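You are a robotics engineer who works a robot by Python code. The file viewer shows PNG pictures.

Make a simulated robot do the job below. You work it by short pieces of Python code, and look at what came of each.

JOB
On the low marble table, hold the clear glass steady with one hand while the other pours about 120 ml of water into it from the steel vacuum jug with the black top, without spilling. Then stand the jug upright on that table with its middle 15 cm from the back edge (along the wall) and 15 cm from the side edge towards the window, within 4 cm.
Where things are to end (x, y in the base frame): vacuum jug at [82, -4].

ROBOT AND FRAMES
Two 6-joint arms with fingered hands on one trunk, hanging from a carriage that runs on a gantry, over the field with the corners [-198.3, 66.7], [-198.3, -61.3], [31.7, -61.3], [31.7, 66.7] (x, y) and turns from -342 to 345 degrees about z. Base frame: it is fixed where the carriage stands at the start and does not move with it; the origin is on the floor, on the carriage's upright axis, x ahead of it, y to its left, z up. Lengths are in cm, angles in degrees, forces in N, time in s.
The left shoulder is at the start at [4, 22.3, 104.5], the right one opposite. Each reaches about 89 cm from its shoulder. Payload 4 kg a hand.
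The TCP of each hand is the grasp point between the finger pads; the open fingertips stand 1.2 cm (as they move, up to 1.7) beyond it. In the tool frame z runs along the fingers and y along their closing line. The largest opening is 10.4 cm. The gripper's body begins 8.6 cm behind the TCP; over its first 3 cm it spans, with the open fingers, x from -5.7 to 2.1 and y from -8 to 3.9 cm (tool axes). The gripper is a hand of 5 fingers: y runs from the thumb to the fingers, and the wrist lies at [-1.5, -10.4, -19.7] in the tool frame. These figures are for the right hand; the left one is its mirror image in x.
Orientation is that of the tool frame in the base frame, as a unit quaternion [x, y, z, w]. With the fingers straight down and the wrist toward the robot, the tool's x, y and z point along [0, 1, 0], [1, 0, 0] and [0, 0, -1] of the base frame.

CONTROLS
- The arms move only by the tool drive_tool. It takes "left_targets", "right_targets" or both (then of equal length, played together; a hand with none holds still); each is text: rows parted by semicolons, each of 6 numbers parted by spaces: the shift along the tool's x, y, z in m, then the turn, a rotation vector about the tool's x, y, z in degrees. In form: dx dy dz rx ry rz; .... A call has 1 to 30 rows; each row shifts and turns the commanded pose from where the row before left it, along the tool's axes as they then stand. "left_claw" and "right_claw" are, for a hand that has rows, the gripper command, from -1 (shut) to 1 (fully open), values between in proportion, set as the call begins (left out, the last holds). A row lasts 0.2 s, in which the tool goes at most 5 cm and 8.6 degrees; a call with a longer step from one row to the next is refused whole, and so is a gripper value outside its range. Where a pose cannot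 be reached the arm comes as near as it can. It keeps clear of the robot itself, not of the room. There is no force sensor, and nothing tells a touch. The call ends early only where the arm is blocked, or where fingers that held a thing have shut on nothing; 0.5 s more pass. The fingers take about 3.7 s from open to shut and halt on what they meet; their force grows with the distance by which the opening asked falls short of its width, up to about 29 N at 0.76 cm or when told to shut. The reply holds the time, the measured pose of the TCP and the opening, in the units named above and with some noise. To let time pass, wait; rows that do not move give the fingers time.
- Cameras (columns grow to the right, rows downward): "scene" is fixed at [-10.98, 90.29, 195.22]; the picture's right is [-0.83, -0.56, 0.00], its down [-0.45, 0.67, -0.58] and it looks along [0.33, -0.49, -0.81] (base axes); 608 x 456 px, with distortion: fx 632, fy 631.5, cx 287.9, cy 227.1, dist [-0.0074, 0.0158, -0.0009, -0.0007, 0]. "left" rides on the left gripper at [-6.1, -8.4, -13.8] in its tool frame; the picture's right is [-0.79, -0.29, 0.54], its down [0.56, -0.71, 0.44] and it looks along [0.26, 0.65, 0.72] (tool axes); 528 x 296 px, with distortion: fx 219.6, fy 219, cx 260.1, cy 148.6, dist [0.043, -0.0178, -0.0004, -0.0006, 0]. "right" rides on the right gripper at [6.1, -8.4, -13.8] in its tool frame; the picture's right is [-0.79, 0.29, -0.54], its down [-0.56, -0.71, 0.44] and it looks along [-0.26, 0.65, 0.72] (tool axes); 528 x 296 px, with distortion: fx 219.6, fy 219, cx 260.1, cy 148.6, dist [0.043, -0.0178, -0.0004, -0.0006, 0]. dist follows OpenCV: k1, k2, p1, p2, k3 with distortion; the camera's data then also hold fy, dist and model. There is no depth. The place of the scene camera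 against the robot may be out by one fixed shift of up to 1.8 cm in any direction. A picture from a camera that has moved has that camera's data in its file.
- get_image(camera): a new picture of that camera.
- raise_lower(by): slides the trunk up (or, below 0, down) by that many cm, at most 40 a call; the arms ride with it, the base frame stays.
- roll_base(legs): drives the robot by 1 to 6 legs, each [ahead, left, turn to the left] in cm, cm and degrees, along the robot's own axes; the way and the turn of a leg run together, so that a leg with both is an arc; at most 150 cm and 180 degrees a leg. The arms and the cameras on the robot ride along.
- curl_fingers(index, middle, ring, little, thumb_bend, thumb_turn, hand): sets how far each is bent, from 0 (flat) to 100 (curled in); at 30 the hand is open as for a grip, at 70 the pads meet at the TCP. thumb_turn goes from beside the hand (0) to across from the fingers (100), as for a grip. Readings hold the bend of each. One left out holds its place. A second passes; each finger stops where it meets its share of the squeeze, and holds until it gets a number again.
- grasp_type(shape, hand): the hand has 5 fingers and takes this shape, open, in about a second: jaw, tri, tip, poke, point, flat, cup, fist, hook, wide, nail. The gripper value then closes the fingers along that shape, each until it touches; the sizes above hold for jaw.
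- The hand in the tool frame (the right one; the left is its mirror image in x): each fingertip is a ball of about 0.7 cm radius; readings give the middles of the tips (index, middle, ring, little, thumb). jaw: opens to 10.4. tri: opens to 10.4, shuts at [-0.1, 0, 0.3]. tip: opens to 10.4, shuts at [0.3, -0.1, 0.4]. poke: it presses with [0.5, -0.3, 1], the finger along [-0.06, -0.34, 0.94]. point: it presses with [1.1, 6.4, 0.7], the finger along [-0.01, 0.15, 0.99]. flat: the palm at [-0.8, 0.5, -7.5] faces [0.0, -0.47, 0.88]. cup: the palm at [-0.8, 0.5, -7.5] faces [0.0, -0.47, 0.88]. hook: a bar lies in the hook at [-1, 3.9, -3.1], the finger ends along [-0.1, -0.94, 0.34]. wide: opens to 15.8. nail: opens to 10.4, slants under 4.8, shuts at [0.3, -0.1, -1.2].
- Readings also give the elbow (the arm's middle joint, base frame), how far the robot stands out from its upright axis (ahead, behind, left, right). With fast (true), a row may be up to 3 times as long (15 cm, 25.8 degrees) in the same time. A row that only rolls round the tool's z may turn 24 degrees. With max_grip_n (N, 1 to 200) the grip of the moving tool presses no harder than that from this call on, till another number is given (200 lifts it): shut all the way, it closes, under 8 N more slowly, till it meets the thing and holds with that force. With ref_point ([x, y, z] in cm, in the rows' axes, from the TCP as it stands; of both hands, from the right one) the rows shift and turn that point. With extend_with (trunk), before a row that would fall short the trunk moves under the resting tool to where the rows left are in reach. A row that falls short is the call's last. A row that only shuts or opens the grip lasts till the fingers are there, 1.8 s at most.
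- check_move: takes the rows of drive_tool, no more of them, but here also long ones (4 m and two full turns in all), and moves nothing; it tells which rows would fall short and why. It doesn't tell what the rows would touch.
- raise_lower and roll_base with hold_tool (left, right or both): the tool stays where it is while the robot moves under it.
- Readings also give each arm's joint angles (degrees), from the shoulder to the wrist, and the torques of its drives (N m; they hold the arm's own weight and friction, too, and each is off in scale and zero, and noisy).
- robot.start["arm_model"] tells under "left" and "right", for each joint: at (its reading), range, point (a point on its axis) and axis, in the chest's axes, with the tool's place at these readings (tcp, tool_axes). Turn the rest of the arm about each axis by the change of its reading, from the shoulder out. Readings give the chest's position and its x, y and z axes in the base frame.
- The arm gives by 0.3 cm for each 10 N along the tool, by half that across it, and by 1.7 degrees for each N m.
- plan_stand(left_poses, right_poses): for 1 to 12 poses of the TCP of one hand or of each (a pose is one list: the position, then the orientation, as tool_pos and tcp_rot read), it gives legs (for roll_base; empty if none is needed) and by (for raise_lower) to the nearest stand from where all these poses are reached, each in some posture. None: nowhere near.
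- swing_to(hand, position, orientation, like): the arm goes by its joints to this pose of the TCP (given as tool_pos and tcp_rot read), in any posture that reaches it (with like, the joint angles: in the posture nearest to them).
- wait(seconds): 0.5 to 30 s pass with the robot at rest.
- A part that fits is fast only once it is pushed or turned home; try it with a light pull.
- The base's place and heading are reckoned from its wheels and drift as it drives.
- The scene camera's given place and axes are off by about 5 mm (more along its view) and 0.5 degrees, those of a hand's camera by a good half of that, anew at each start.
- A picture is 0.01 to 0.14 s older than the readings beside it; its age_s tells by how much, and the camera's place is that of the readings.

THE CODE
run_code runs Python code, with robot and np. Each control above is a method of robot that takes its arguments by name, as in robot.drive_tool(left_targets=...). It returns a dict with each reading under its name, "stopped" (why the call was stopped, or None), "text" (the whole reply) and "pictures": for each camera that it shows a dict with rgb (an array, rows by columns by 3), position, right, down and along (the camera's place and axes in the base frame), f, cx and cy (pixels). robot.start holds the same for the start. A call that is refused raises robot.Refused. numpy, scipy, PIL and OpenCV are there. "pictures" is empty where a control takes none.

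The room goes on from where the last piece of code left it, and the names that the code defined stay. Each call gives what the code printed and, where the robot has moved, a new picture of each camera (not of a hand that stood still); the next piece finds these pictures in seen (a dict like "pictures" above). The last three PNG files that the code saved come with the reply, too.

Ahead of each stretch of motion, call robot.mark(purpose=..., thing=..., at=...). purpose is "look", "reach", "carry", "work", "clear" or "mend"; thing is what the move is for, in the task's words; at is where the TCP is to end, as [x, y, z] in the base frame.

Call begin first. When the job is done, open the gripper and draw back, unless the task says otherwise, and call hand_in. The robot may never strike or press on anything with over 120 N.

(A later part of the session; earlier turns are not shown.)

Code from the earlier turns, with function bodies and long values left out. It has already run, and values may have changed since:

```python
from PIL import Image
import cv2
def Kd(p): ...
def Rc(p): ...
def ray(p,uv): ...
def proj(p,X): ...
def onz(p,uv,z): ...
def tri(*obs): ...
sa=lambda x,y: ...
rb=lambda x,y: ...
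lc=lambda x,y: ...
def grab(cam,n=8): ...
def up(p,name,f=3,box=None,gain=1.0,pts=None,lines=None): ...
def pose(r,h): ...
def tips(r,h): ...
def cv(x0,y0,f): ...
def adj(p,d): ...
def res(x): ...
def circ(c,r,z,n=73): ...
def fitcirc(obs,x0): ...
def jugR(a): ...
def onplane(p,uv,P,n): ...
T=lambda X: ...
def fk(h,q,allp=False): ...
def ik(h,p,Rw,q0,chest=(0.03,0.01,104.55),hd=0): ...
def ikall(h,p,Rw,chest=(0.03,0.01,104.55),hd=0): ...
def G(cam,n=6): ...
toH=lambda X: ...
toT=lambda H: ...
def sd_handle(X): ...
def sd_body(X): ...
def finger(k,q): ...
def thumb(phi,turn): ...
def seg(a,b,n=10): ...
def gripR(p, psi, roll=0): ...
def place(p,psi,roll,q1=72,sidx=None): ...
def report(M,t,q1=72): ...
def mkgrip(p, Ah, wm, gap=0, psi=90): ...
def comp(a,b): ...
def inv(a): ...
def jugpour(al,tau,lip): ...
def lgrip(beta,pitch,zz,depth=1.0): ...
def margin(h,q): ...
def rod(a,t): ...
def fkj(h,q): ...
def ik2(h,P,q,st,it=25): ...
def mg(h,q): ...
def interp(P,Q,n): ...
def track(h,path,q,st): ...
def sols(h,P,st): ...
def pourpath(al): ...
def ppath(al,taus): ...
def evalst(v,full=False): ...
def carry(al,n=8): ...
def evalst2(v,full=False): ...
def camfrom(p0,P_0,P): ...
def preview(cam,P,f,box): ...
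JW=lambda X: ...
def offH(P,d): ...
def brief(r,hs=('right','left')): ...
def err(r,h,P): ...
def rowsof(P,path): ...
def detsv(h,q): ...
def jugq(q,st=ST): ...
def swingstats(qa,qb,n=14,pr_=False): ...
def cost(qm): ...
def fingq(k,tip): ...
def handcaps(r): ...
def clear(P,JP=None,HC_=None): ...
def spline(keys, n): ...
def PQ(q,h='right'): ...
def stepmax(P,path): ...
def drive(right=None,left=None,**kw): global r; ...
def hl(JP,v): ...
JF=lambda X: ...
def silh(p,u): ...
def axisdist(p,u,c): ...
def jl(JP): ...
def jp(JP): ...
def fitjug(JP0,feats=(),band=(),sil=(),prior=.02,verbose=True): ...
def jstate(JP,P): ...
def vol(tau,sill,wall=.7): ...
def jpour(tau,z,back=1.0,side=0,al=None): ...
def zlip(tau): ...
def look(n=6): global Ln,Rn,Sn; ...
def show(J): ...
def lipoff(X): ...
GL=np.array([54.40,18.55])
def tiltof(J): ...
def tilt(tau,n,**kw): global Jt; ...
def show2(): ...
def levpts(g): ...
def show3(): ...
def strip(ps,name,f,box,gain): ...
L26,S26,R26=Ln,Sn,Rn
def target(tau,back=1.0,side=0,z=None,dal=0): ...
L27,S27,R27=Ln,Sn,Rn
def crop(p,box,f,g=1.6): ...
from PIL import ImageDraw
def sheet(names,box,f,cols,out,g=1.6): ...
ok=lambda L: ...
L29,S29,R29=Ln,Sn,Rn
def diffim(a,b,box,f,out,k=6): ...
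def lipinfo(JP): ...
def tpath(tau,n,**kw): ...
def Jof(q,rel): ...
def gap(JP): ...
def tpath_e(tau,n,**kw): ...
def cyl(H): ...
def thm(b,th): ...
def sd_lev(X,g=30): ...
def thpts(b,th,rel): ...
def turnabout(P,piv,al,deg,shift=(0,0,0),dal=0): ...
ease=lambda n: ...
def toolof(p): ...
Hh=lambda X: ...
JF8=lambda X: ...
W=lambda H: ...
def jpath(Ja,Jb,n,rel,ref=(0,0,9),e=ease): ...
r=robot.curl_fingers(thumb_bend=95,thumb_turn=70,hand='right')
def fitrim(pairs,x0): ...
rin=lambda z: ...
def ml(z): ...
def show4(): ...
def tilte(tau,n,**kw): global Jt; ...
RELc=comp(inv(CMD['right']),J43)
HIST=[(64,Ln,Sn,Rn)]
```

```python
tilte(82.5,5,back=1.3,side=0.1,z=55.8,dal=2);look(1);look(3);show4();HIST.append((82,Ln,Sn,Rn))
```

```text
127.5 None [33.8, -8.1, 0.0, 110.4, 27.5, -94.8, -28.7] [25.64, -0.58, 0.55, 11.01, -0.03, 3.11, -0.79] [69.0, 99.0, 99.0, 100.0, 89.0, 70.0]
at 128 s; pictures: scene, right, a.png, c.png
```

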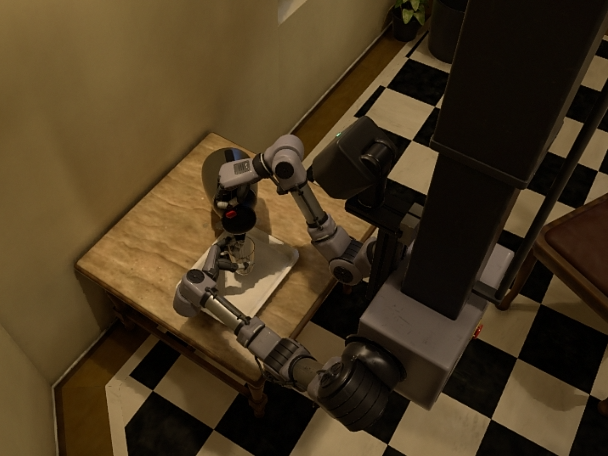

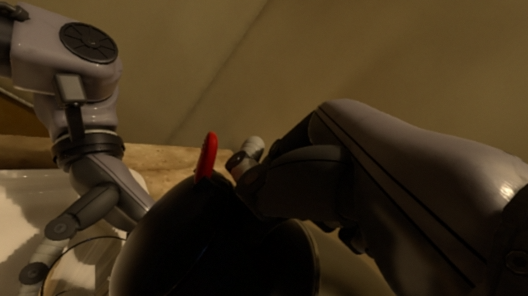

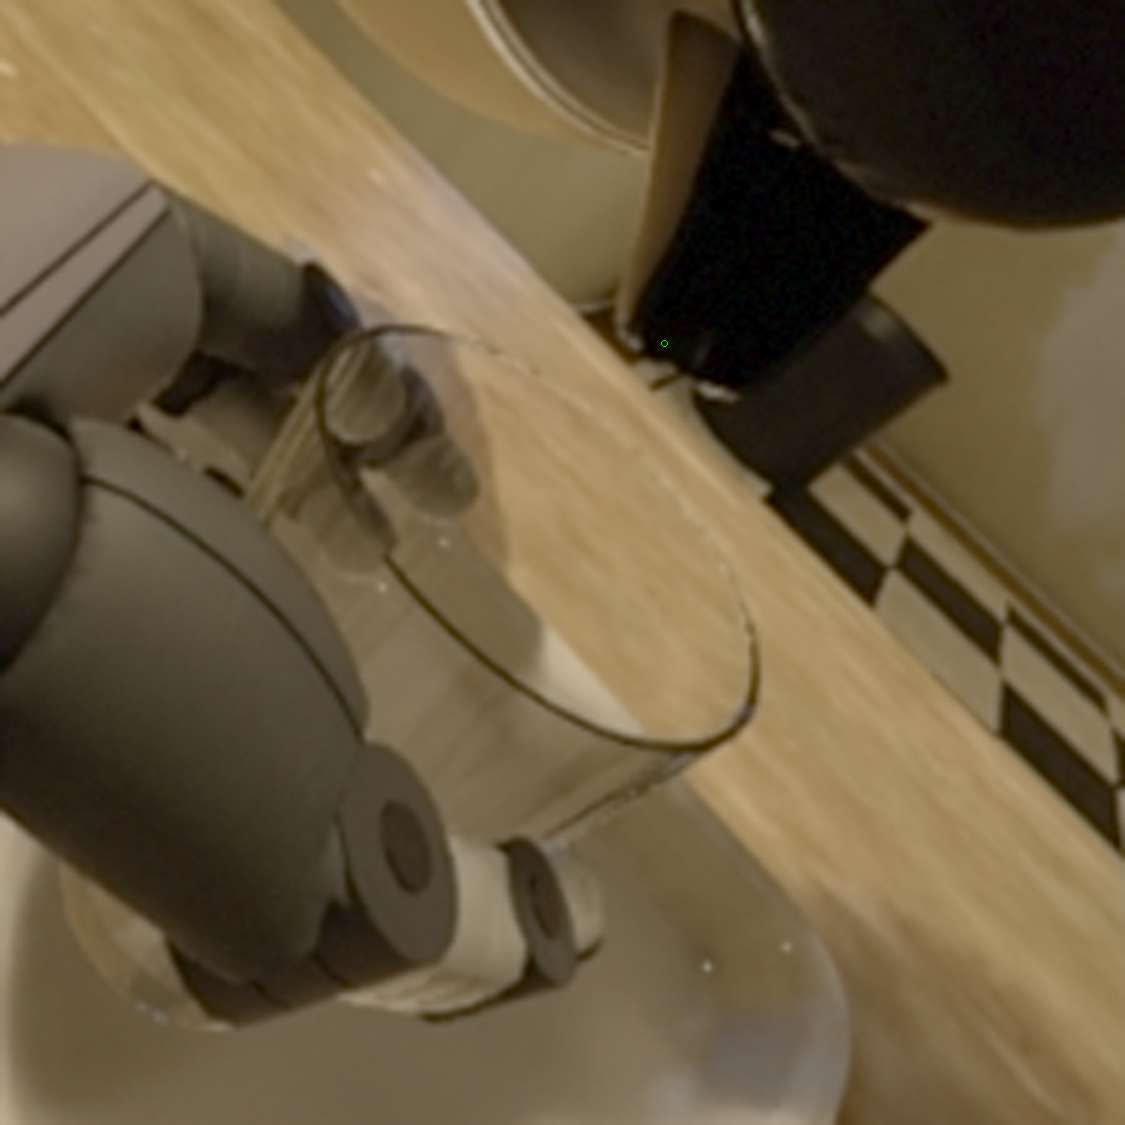

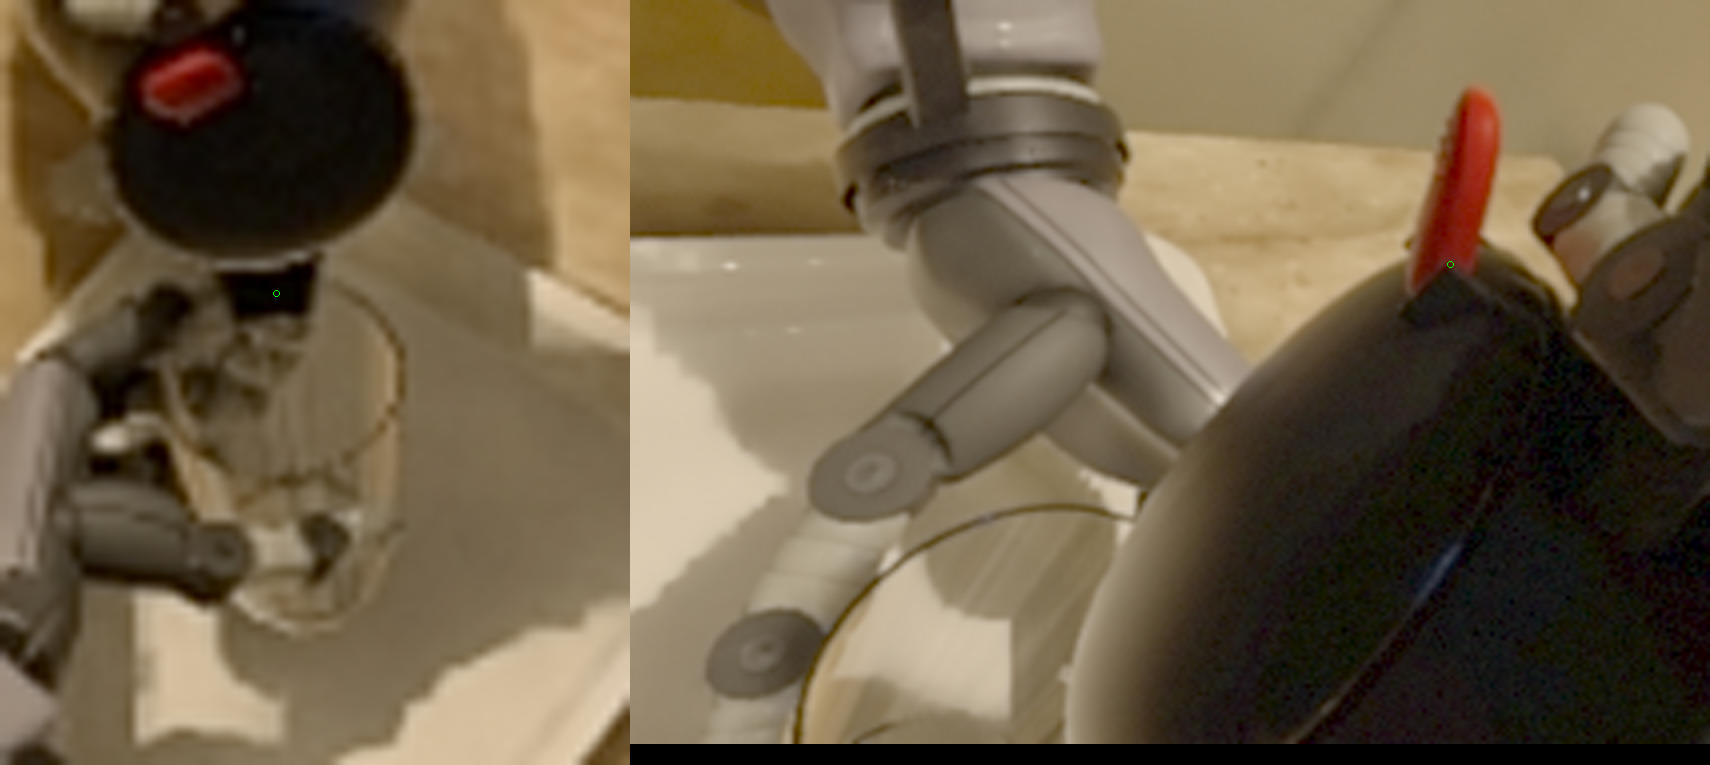

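```python
tilte(85.5,5,back=1.3,side=0.1,z=55.8,dal=2);look(1);look(3);show4();HIST.append((85,Ln,Sn,Rn));print(r['left_bend'],r['left_fingertips'],r['left_tool_pos'],r['left_joint torques'])
```

```text
129.1 None [33.6, -10.1, 0.0, 111.3, 25.6, -95.8, -32.7] [25.15, -1.06, 0.05, 10.7, 0.2, 3.07, -0.79] [69.0, 99.0, 99.0, 100.0, 92.0, 69.0]
[48.0, 48.0, 49.0, 53.0, 50.0, 99.0] [[-0.88, 3.51, 0.42], [1.0, 3.46, 0.37], [2.87, 3.5, 0.01], [4.91, 2.99, -1.13], [-0.01, -3.66, 0.35]] [53.97, 17.99, 49.94] [15.58, -5.26, -1.35, 7.43, 0.95, 0.22, 0.02]
at 130 s; pictures: scene, right, a.png, c.png
```

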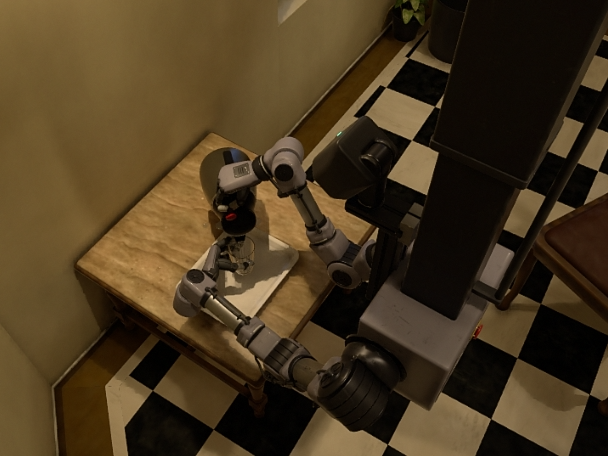

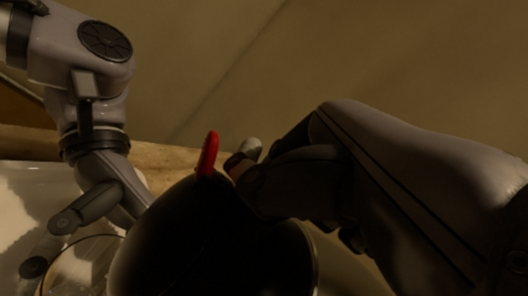

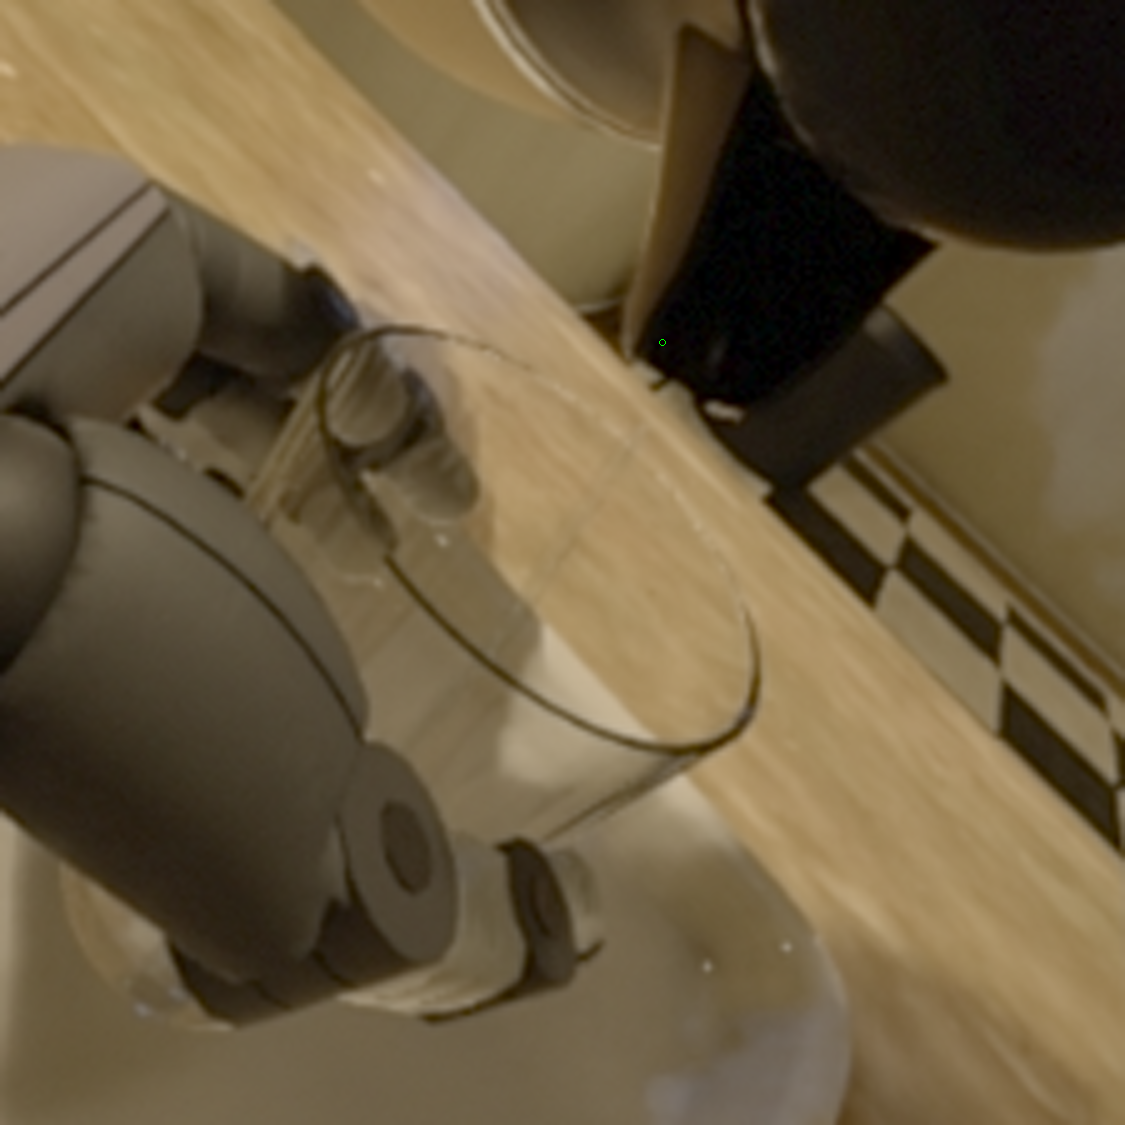

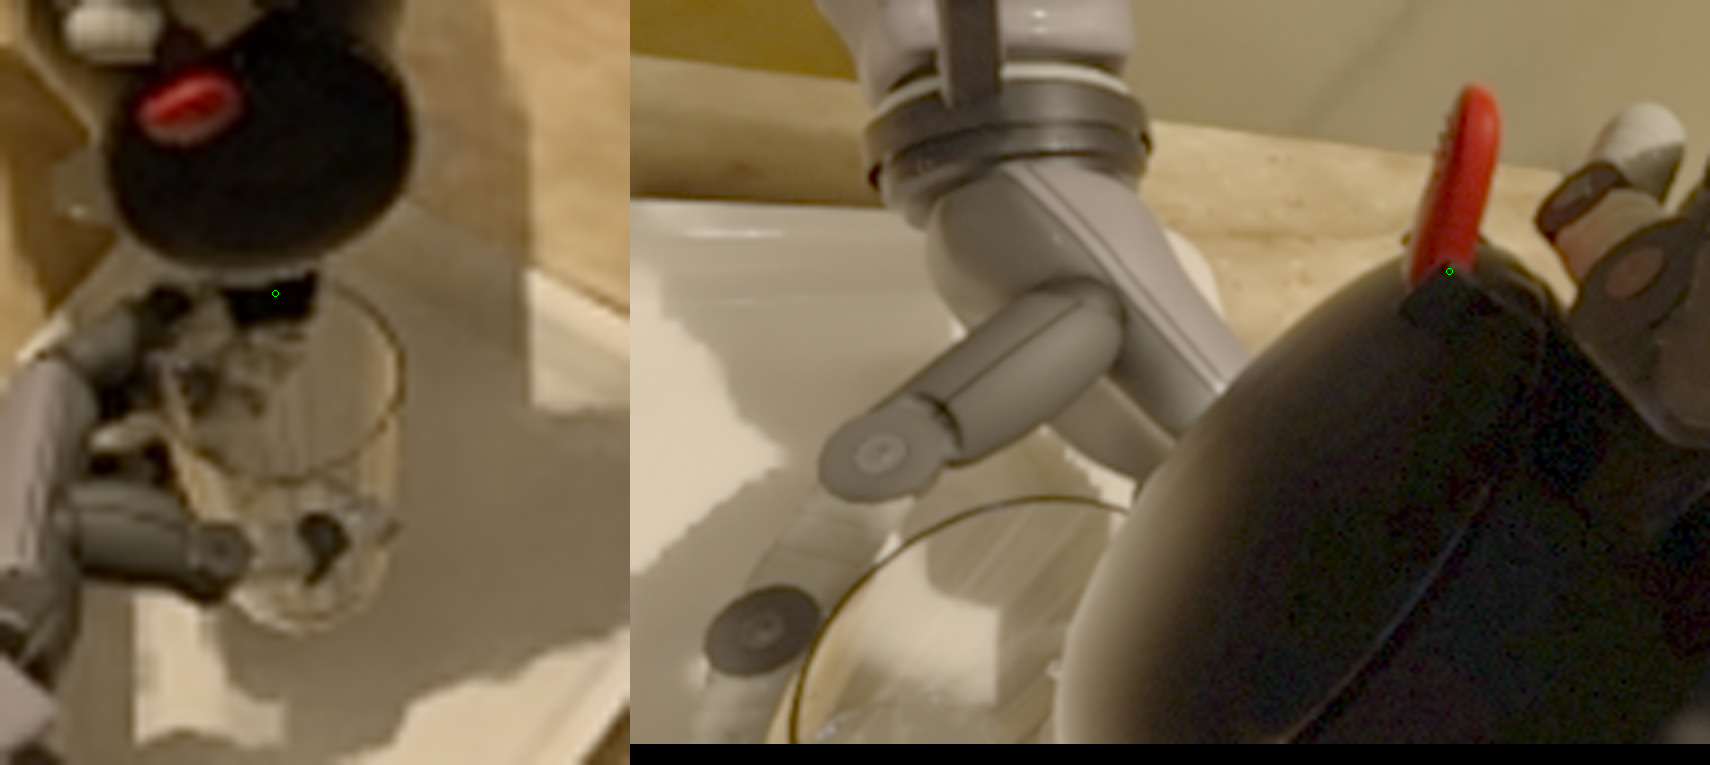

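```python
look(6);L44,S44,R44=Ln,Sn,Rn
def enh(p,box,f,k=3,lines=(),lab=None):
    a=p['rgb'].astype(np.float32)[box[1]:box[3],box[0]:box[2]];la=np.log(a+6);bl=cv2.GaussianBlur(la,(0,0),6)
    o=np.clip(135+k*110*(la-bl)+25*(bl-bl.mean((0,1))),0,255).astype(np.uint8);im=Image.fromarray(cv2.resize(o,None,fx=f,fy=f,interpolation=cv2.INTER_CUBIC));d=ImageDraw.Draw(im)
    for l in lines:
        for u in (proj(p,l)+.5-np.array(box[:2]))*f: d.ellipse([u[0]-1,u[1]-1,u[0]+1,u[1]+1],fill=(0,255,255))
    return im
enh(Ln,(175,100,350,285),6).save('a.png')
up(Rn,'b.png',11,(10,225,130,296),1.8)
up(Sn,'c.png',16,(218,228,268,282),1.3)
```

```text
at 132 s; pictures: a.png, b.png, c.png
```

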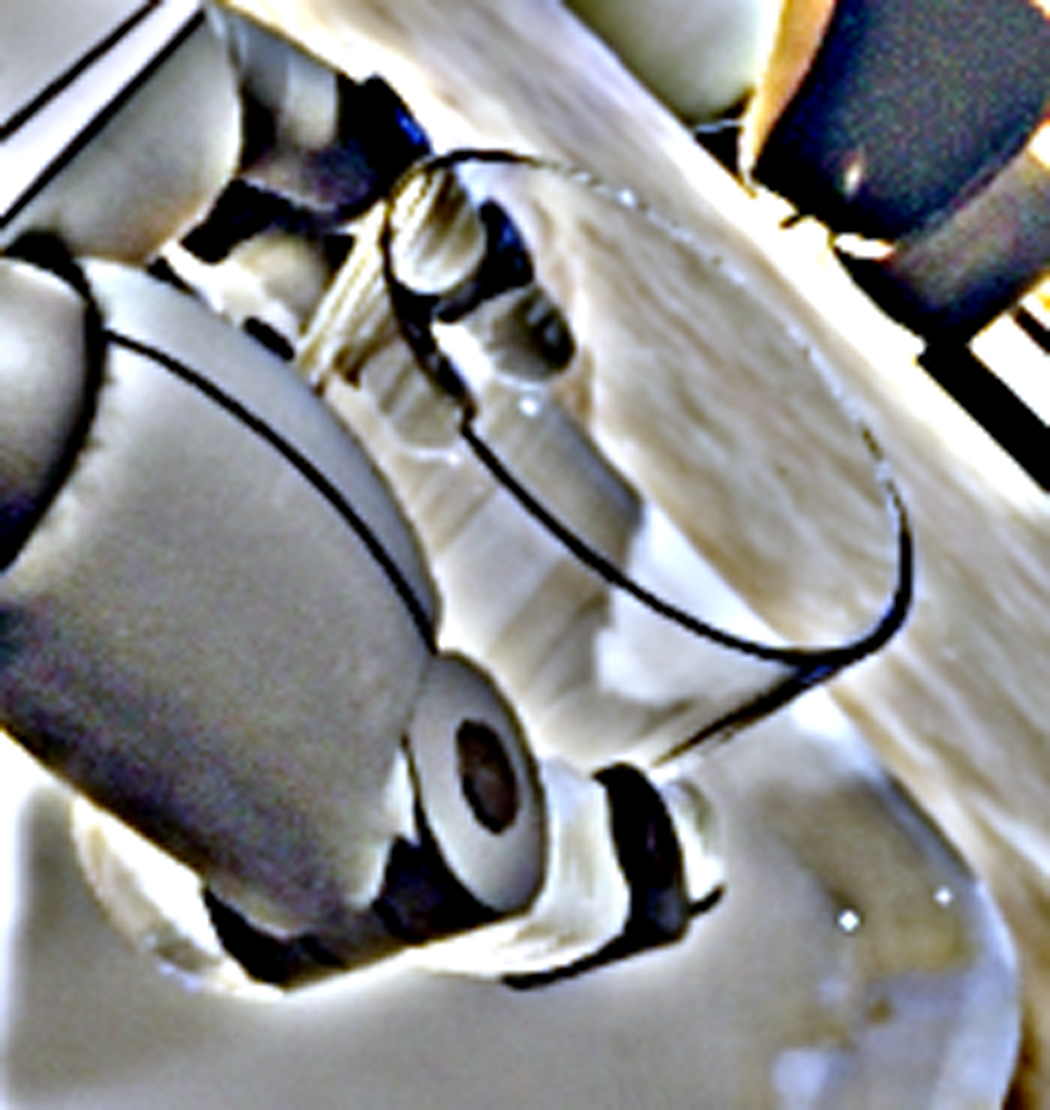

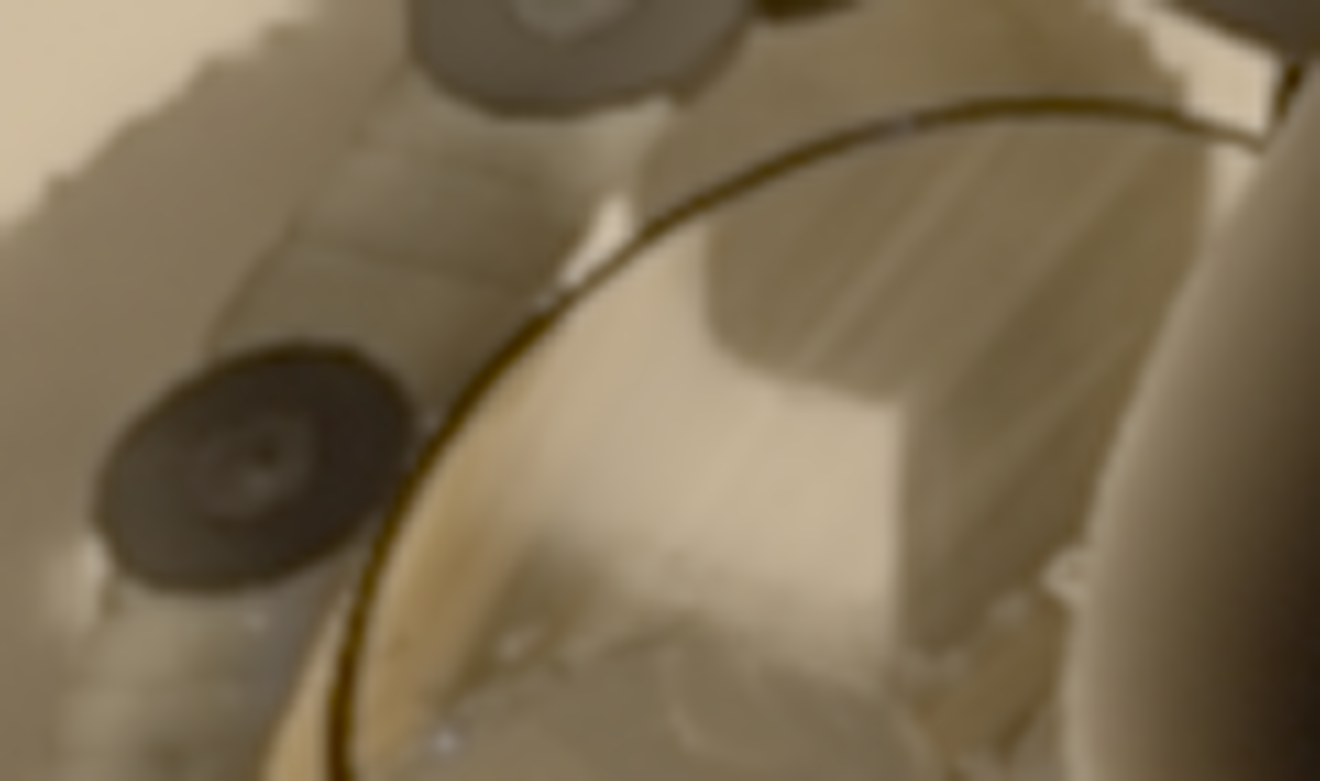

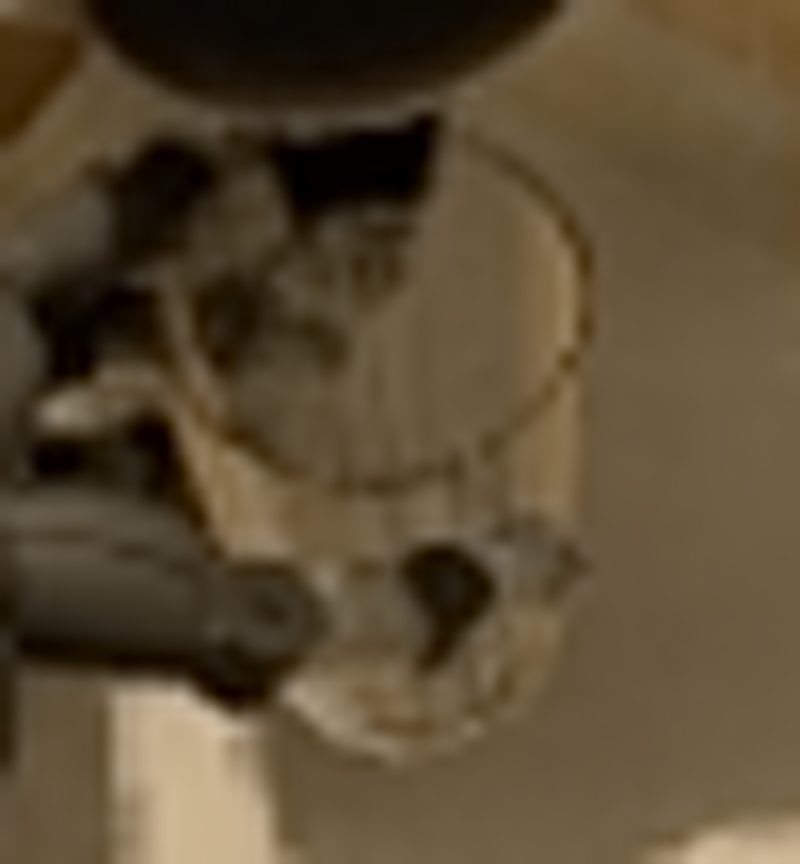

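```python
look(12);L44,S44,R44=Ln,Sn,Rn
def cat(ims,out,cols=None):
    cols=cols or len(ims);w,h=max(i.width for i in ims),max(i.height for i in ims);im=Image.new('RGB',(w*cols,h*((len(ims)+cols-1)//cols)))
    for i,a in enumerate(ims): im.paste(a,((i%cols)*w,(i//cols)*h))
    im.save(out)
def rimfix(pic,box=(20,215,135,296)):
    # shift the camera so that the dark rim line fits
    g=np.log(pic['rgb'].astype(np.float32).mean(2)+4);dk=cv2.GaussianBlur(g,(0,0),2.5)-cv2.GaussianBlur(g,(0,0),.7)
    from scipy.ndimage import map_coordinates
    from scipy.optimize import minimize
    W=circ(GL,3.55,53.42,361)
    def sc(v):
        u=proj(dict(pic,position=pic['position']+np.r_[v,0]),W);m=(u[:,0]>box[0])&(u[:,0]<box[2]-25)&(u[:,1]>box[1])&(u[:,1]<box[3]-1)
        return -np.clip(map_coordinates(dk,[u[m,1],u[m,0]],order=1),-.1,.25).mean()
    b=min(([x,y] for x in np.arange(-.6,.61,.06) for y in np.arange(-.6,.61,.06)),key=sc);v=minimize(sc,b,method='Nelder-Mead').x
    return dict(pic,position=pic['position']+np.r_[v,0]),v
Rf,v=rimfix(Rn);print(v)
rg=[circ(GL,rin(z),z,91) for z in(44,45,46,47,48,49)]+[circ(GL,3.55,53.42,91)]
bx=(25,228,125,296)
cat([enh(HIST[-2][3],bx,8,4),enh(HIST[-1][3],bx,8,4),enh(Rn,bx,8,4),enh(Rf,bx,8,4,rg)],'b.png',2)
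bx=(222,232,262,280)
cat([enh(HIST[-2][2],bx,14,2),enh(Sn,bx,14,2),enh(Sn,bx,14,2,[circ(GL,rin(z),z,61) for z in(44,48.8)]+[circ(GL,3.55,53.42,61)])],'c.png')
bx=(175,135,325,280)
cat([enh(L29,bx,6,2.5),enh(Ln,bx,6,2.5,[circ(GL,rin(z),z,121) for z in(44,47,48.8)])],'a.png')
```

```text
[ 0.04 -0.32]
at 132 s; pictures: b.png, c.png, a.png
```

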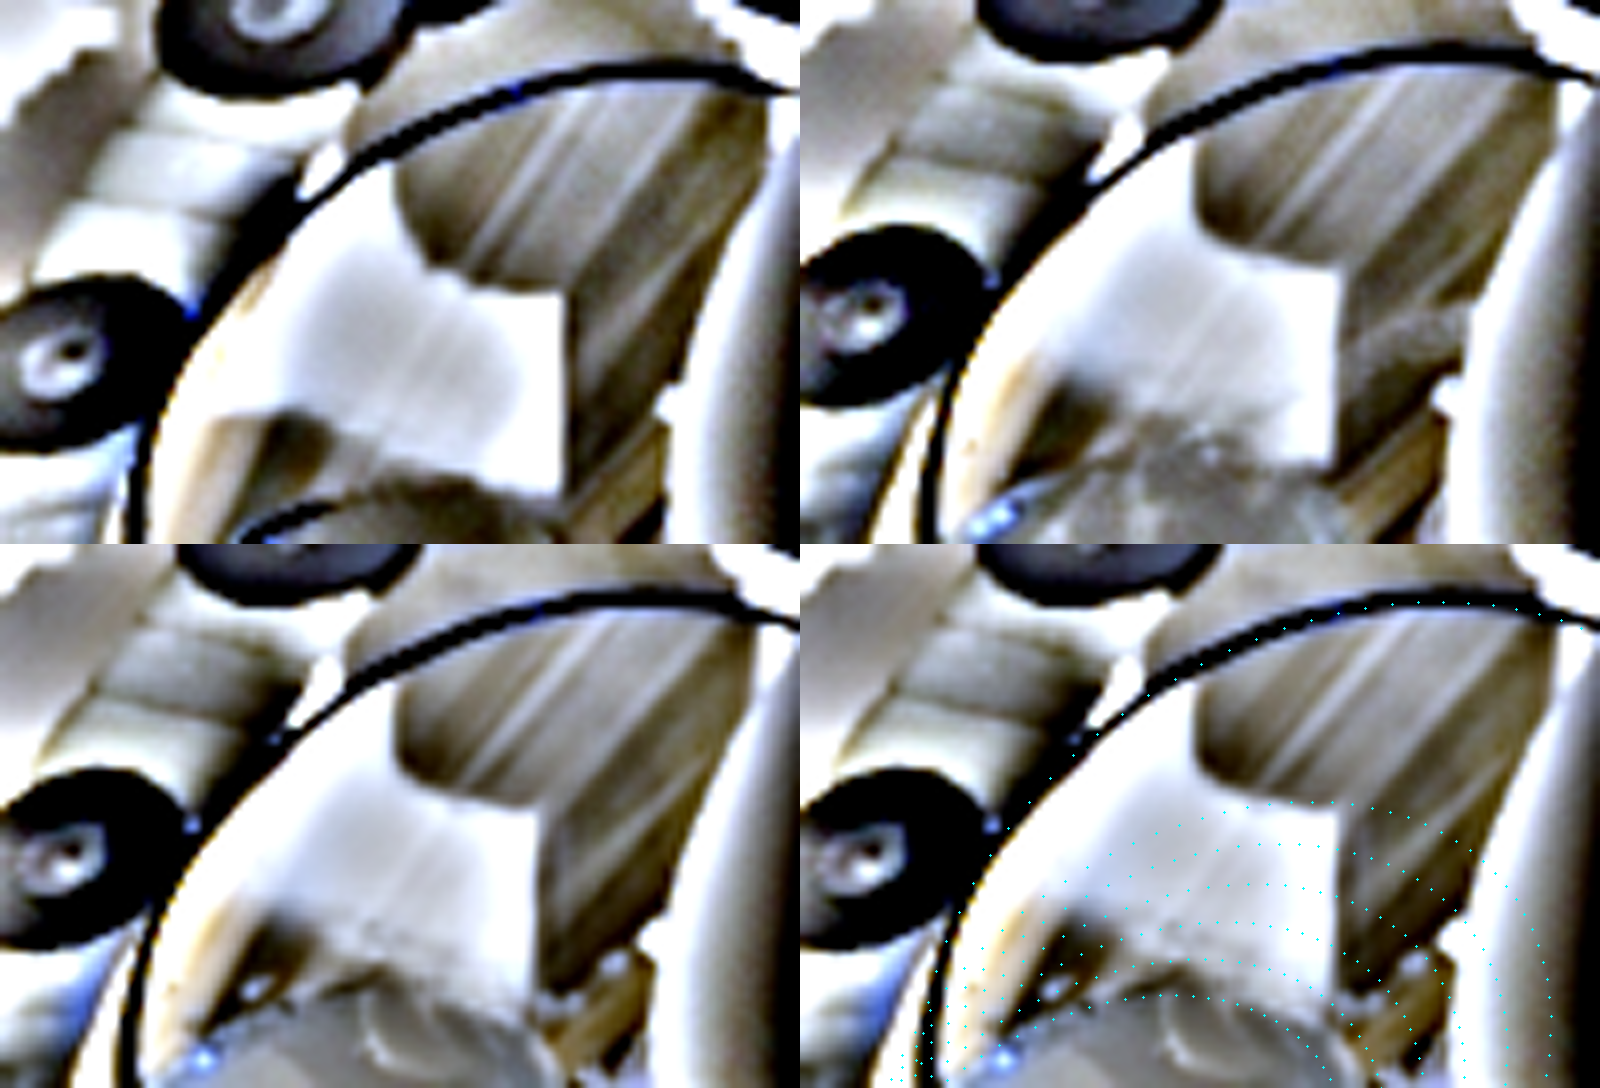

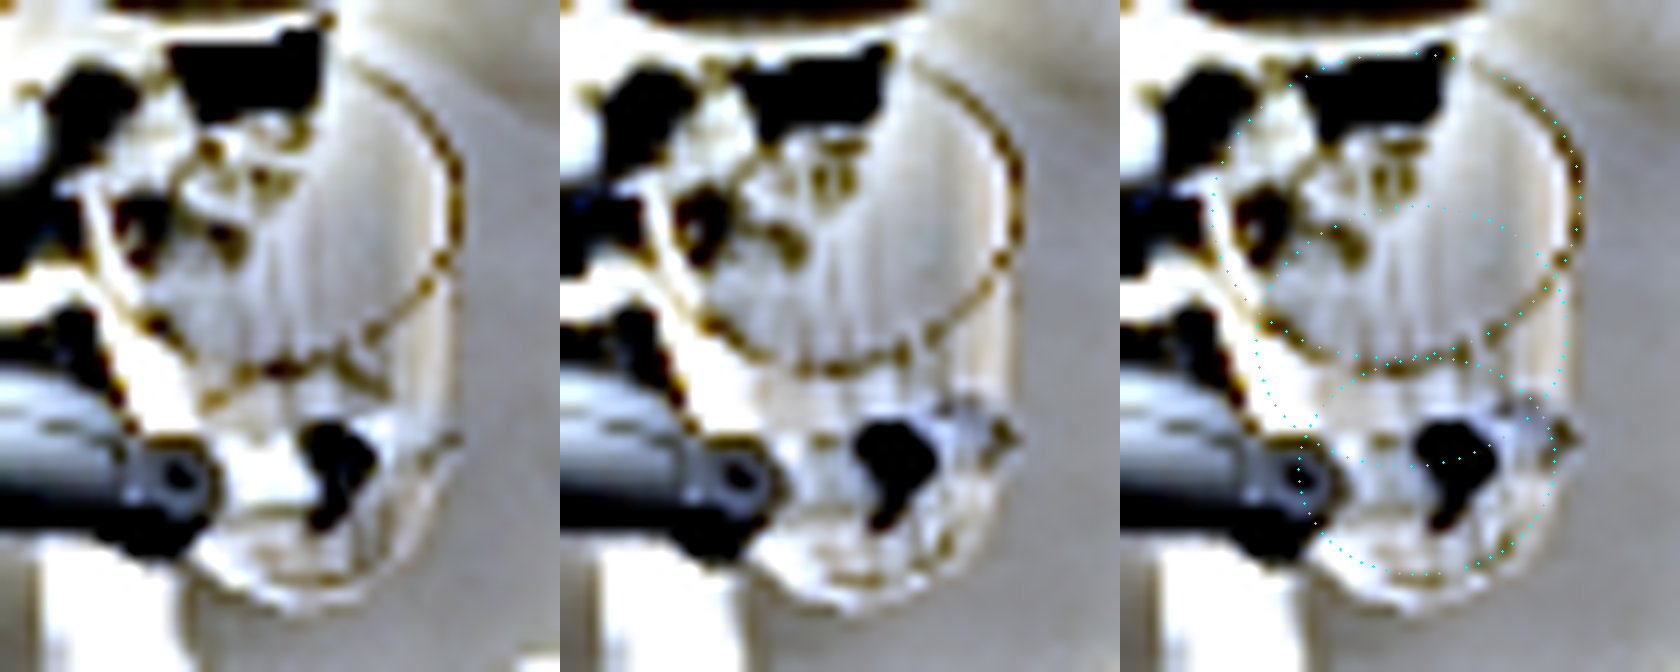

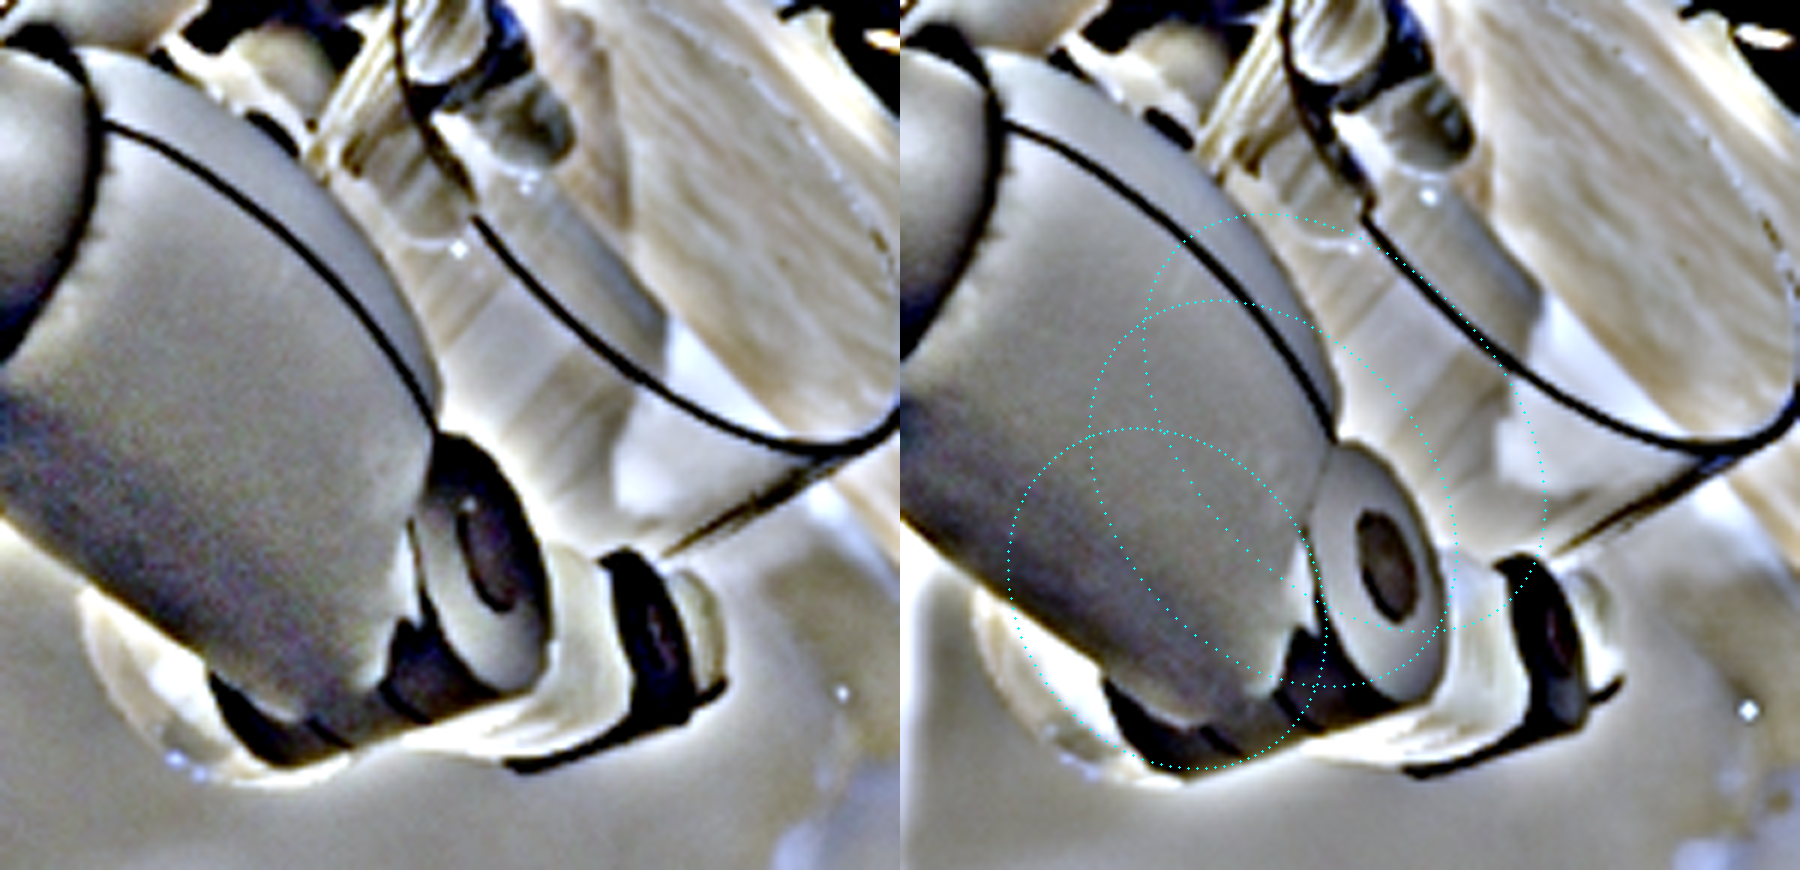

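```python
def film(n=5):
    out=[]
    for i in range(n): out.append((G('left',1),G('right',1)))
    return out
def level(lv=(44,45,46,47,48,49,50)):
    global Rf
    Rf,v=rimfix(Rn);print('rim shift',v)
    rg=[circ(GL,rin(z),z,91) for z in lv]+[circ(GL,3.55,53.42,91)];bx=(22,222,128,296)
    cat([crop(Rn,bx,8,1.6),enh(Rf,bx,8,3,rg)],'b.png',2)
    bx=(220,135,335,250)
    cat([crop(Ln,bx,6,1.5),enh(Ln,bx,6,2.5,[circ(GL,rin(z),z,121) for z in lv[2:]]),enh(Sn,(222,232,262,280),14,2)],'c.png')
def showfilm(F): cat([crop(l,(225,105,345,235),3,1.5) for l,_ in F]+[enh(p,(20,220,140,296),3,2.5) for _,p in F],'a.png',len(F))
import time
tilte(87.0,5,back=1.6,side=0.1,z=55.8);F=film();time.sleep(3);look(8);HIST.append((87,Ln,Sn,Rn));showfilm(F);level()
```

```text
133.8 None [33.6, -10.6, 0.0, 111.6, 24.8, -95.9, -34.3] [24.61, -2.21, 0.06, 9.73, 0.08, 2.98, -0.92] [69.0, 99.0, 99.0, 100.0, 87.0, 69.0]
rim shift [-0.03 -0.26]
at 137 s; pictures: scene, a.png, b.png
```

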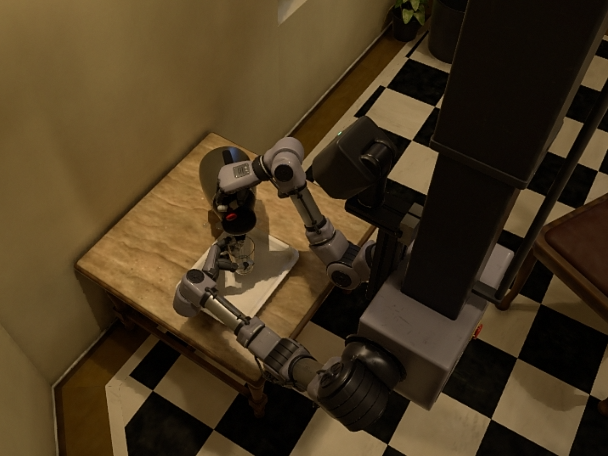

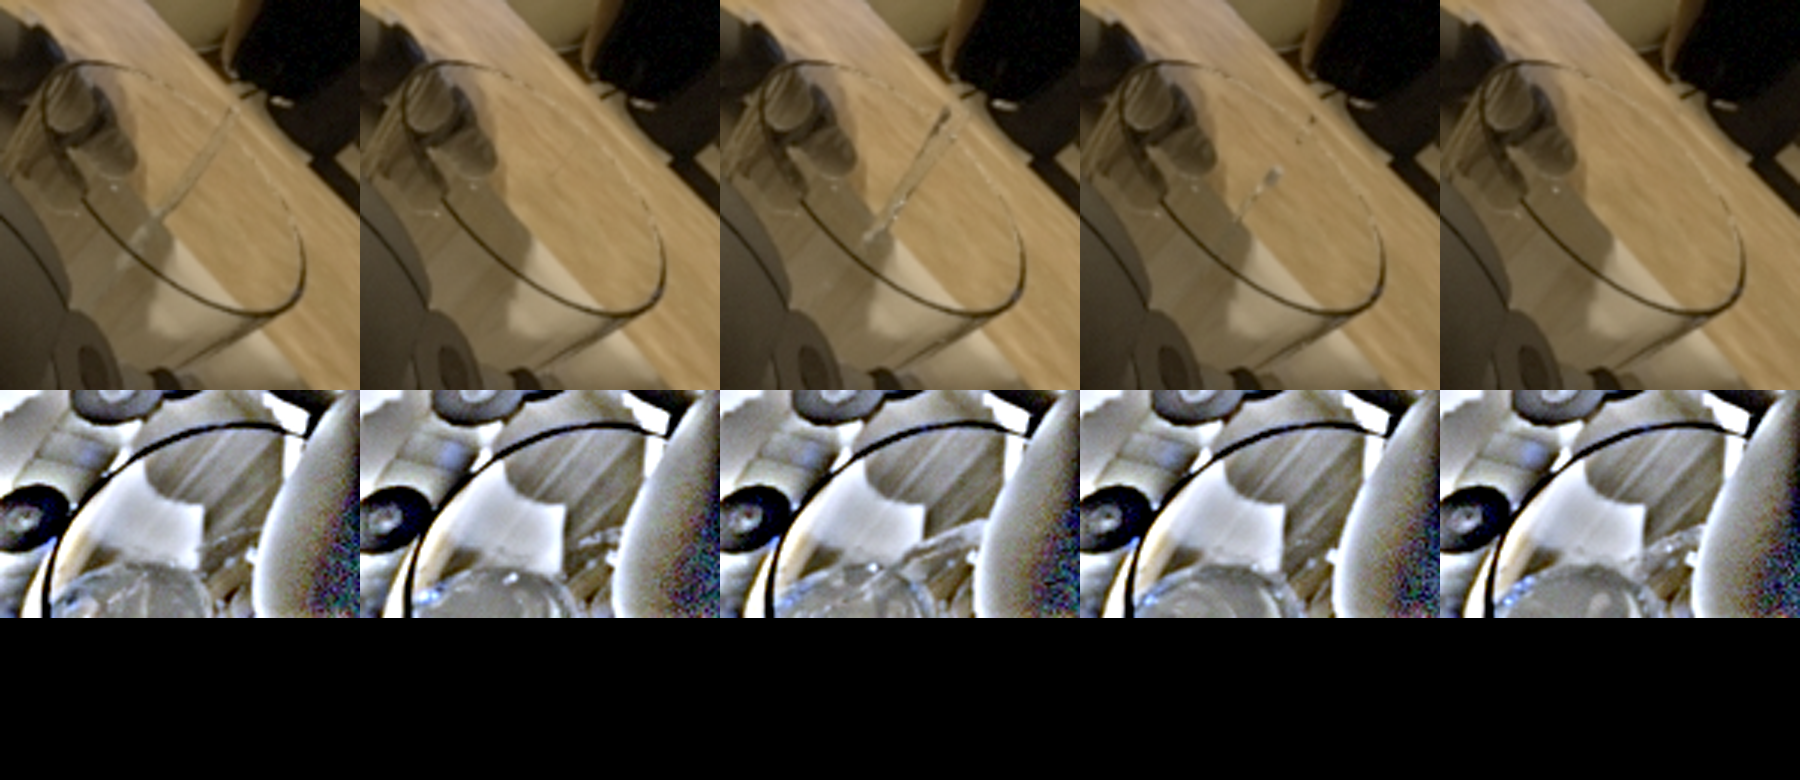

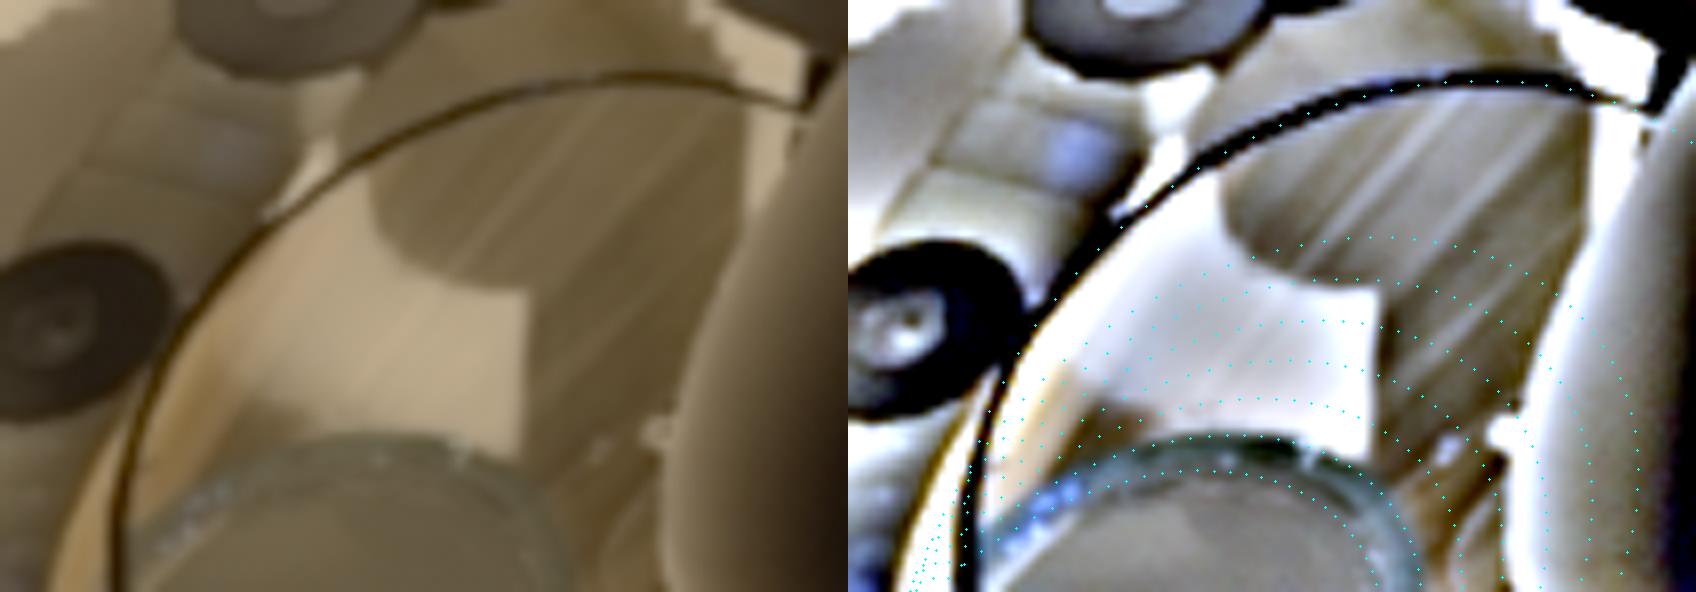

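```python
def level(lv=(44,45,46,47,48,49,50)):
    global Rf
    Rf,v=rimfix(Rn);print('rim shift',v)
    rg=[circ(GL,rin(z),z,91) for z in lv]+[circ(GL,3.55,53.42,91)];bx=(22,216,128,296);b2=(220,135,335,250)
    ims=[crop(Rn,bx,8,1.6),enh(Rf,bx,8,3,rg),crop(Ln,b2,5,1.5),enh(Ln,b2,5,2.5,[circ(GL,rin(z),z,121) for z in lv[2:]]),enh(Sn,(222,232,262,280),12,2)]
    im=Image.new('RGB',(1696,640+576))
    for a,xy in zip(ims,[(0,0),(848,0),(0,640),(575,640),(1150,640)]): im.paste(a,xy)
    im.save('b.png')
def showfilm(F):
    im=Image.new('RGB',(360*len(F),618))
    for i,(l,p) in enumerate(F): im.paste(crop(l,(225,105,345,235),3,1.5),(360*i,0));im.paste(enh(p,(20,220,140,296),3,2.5),(360*i,390))
    im.save('a.png')
tilte(89.2,6,back=1.6,side=0.1,z=55.8,dal=1);F=film();time.sleep(3);look(8);HIST.append((89.2,Ln,Sn,Rn));showfilm(F);level()
print([round(tiltof(comp(toolof(h[3]),RELc)),1) for h in HIST])
```

```text
138.5 None [33.0, -12.2, 0.0, 112.7, 23.2, -96.2, -37.0] [25.02, -1.75, 0.25, 10.7, 0.16, 3.07, -0.8] [69.0, 99.0, 99.0, 100.0, 86.0, 69.0]
rim shift [ 0.18 -0.26]
[np.float64(62.5), np.float64(65.7), np.float64(68.5), np.float64(71.7), np.float64(75.1), np.float64(78.3), np.float64(81.1), np.float64(84.1), np.float64(85.6), np.float64(87.9)]
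at 144 s; pictures: scene, right, a.png, b.png
```

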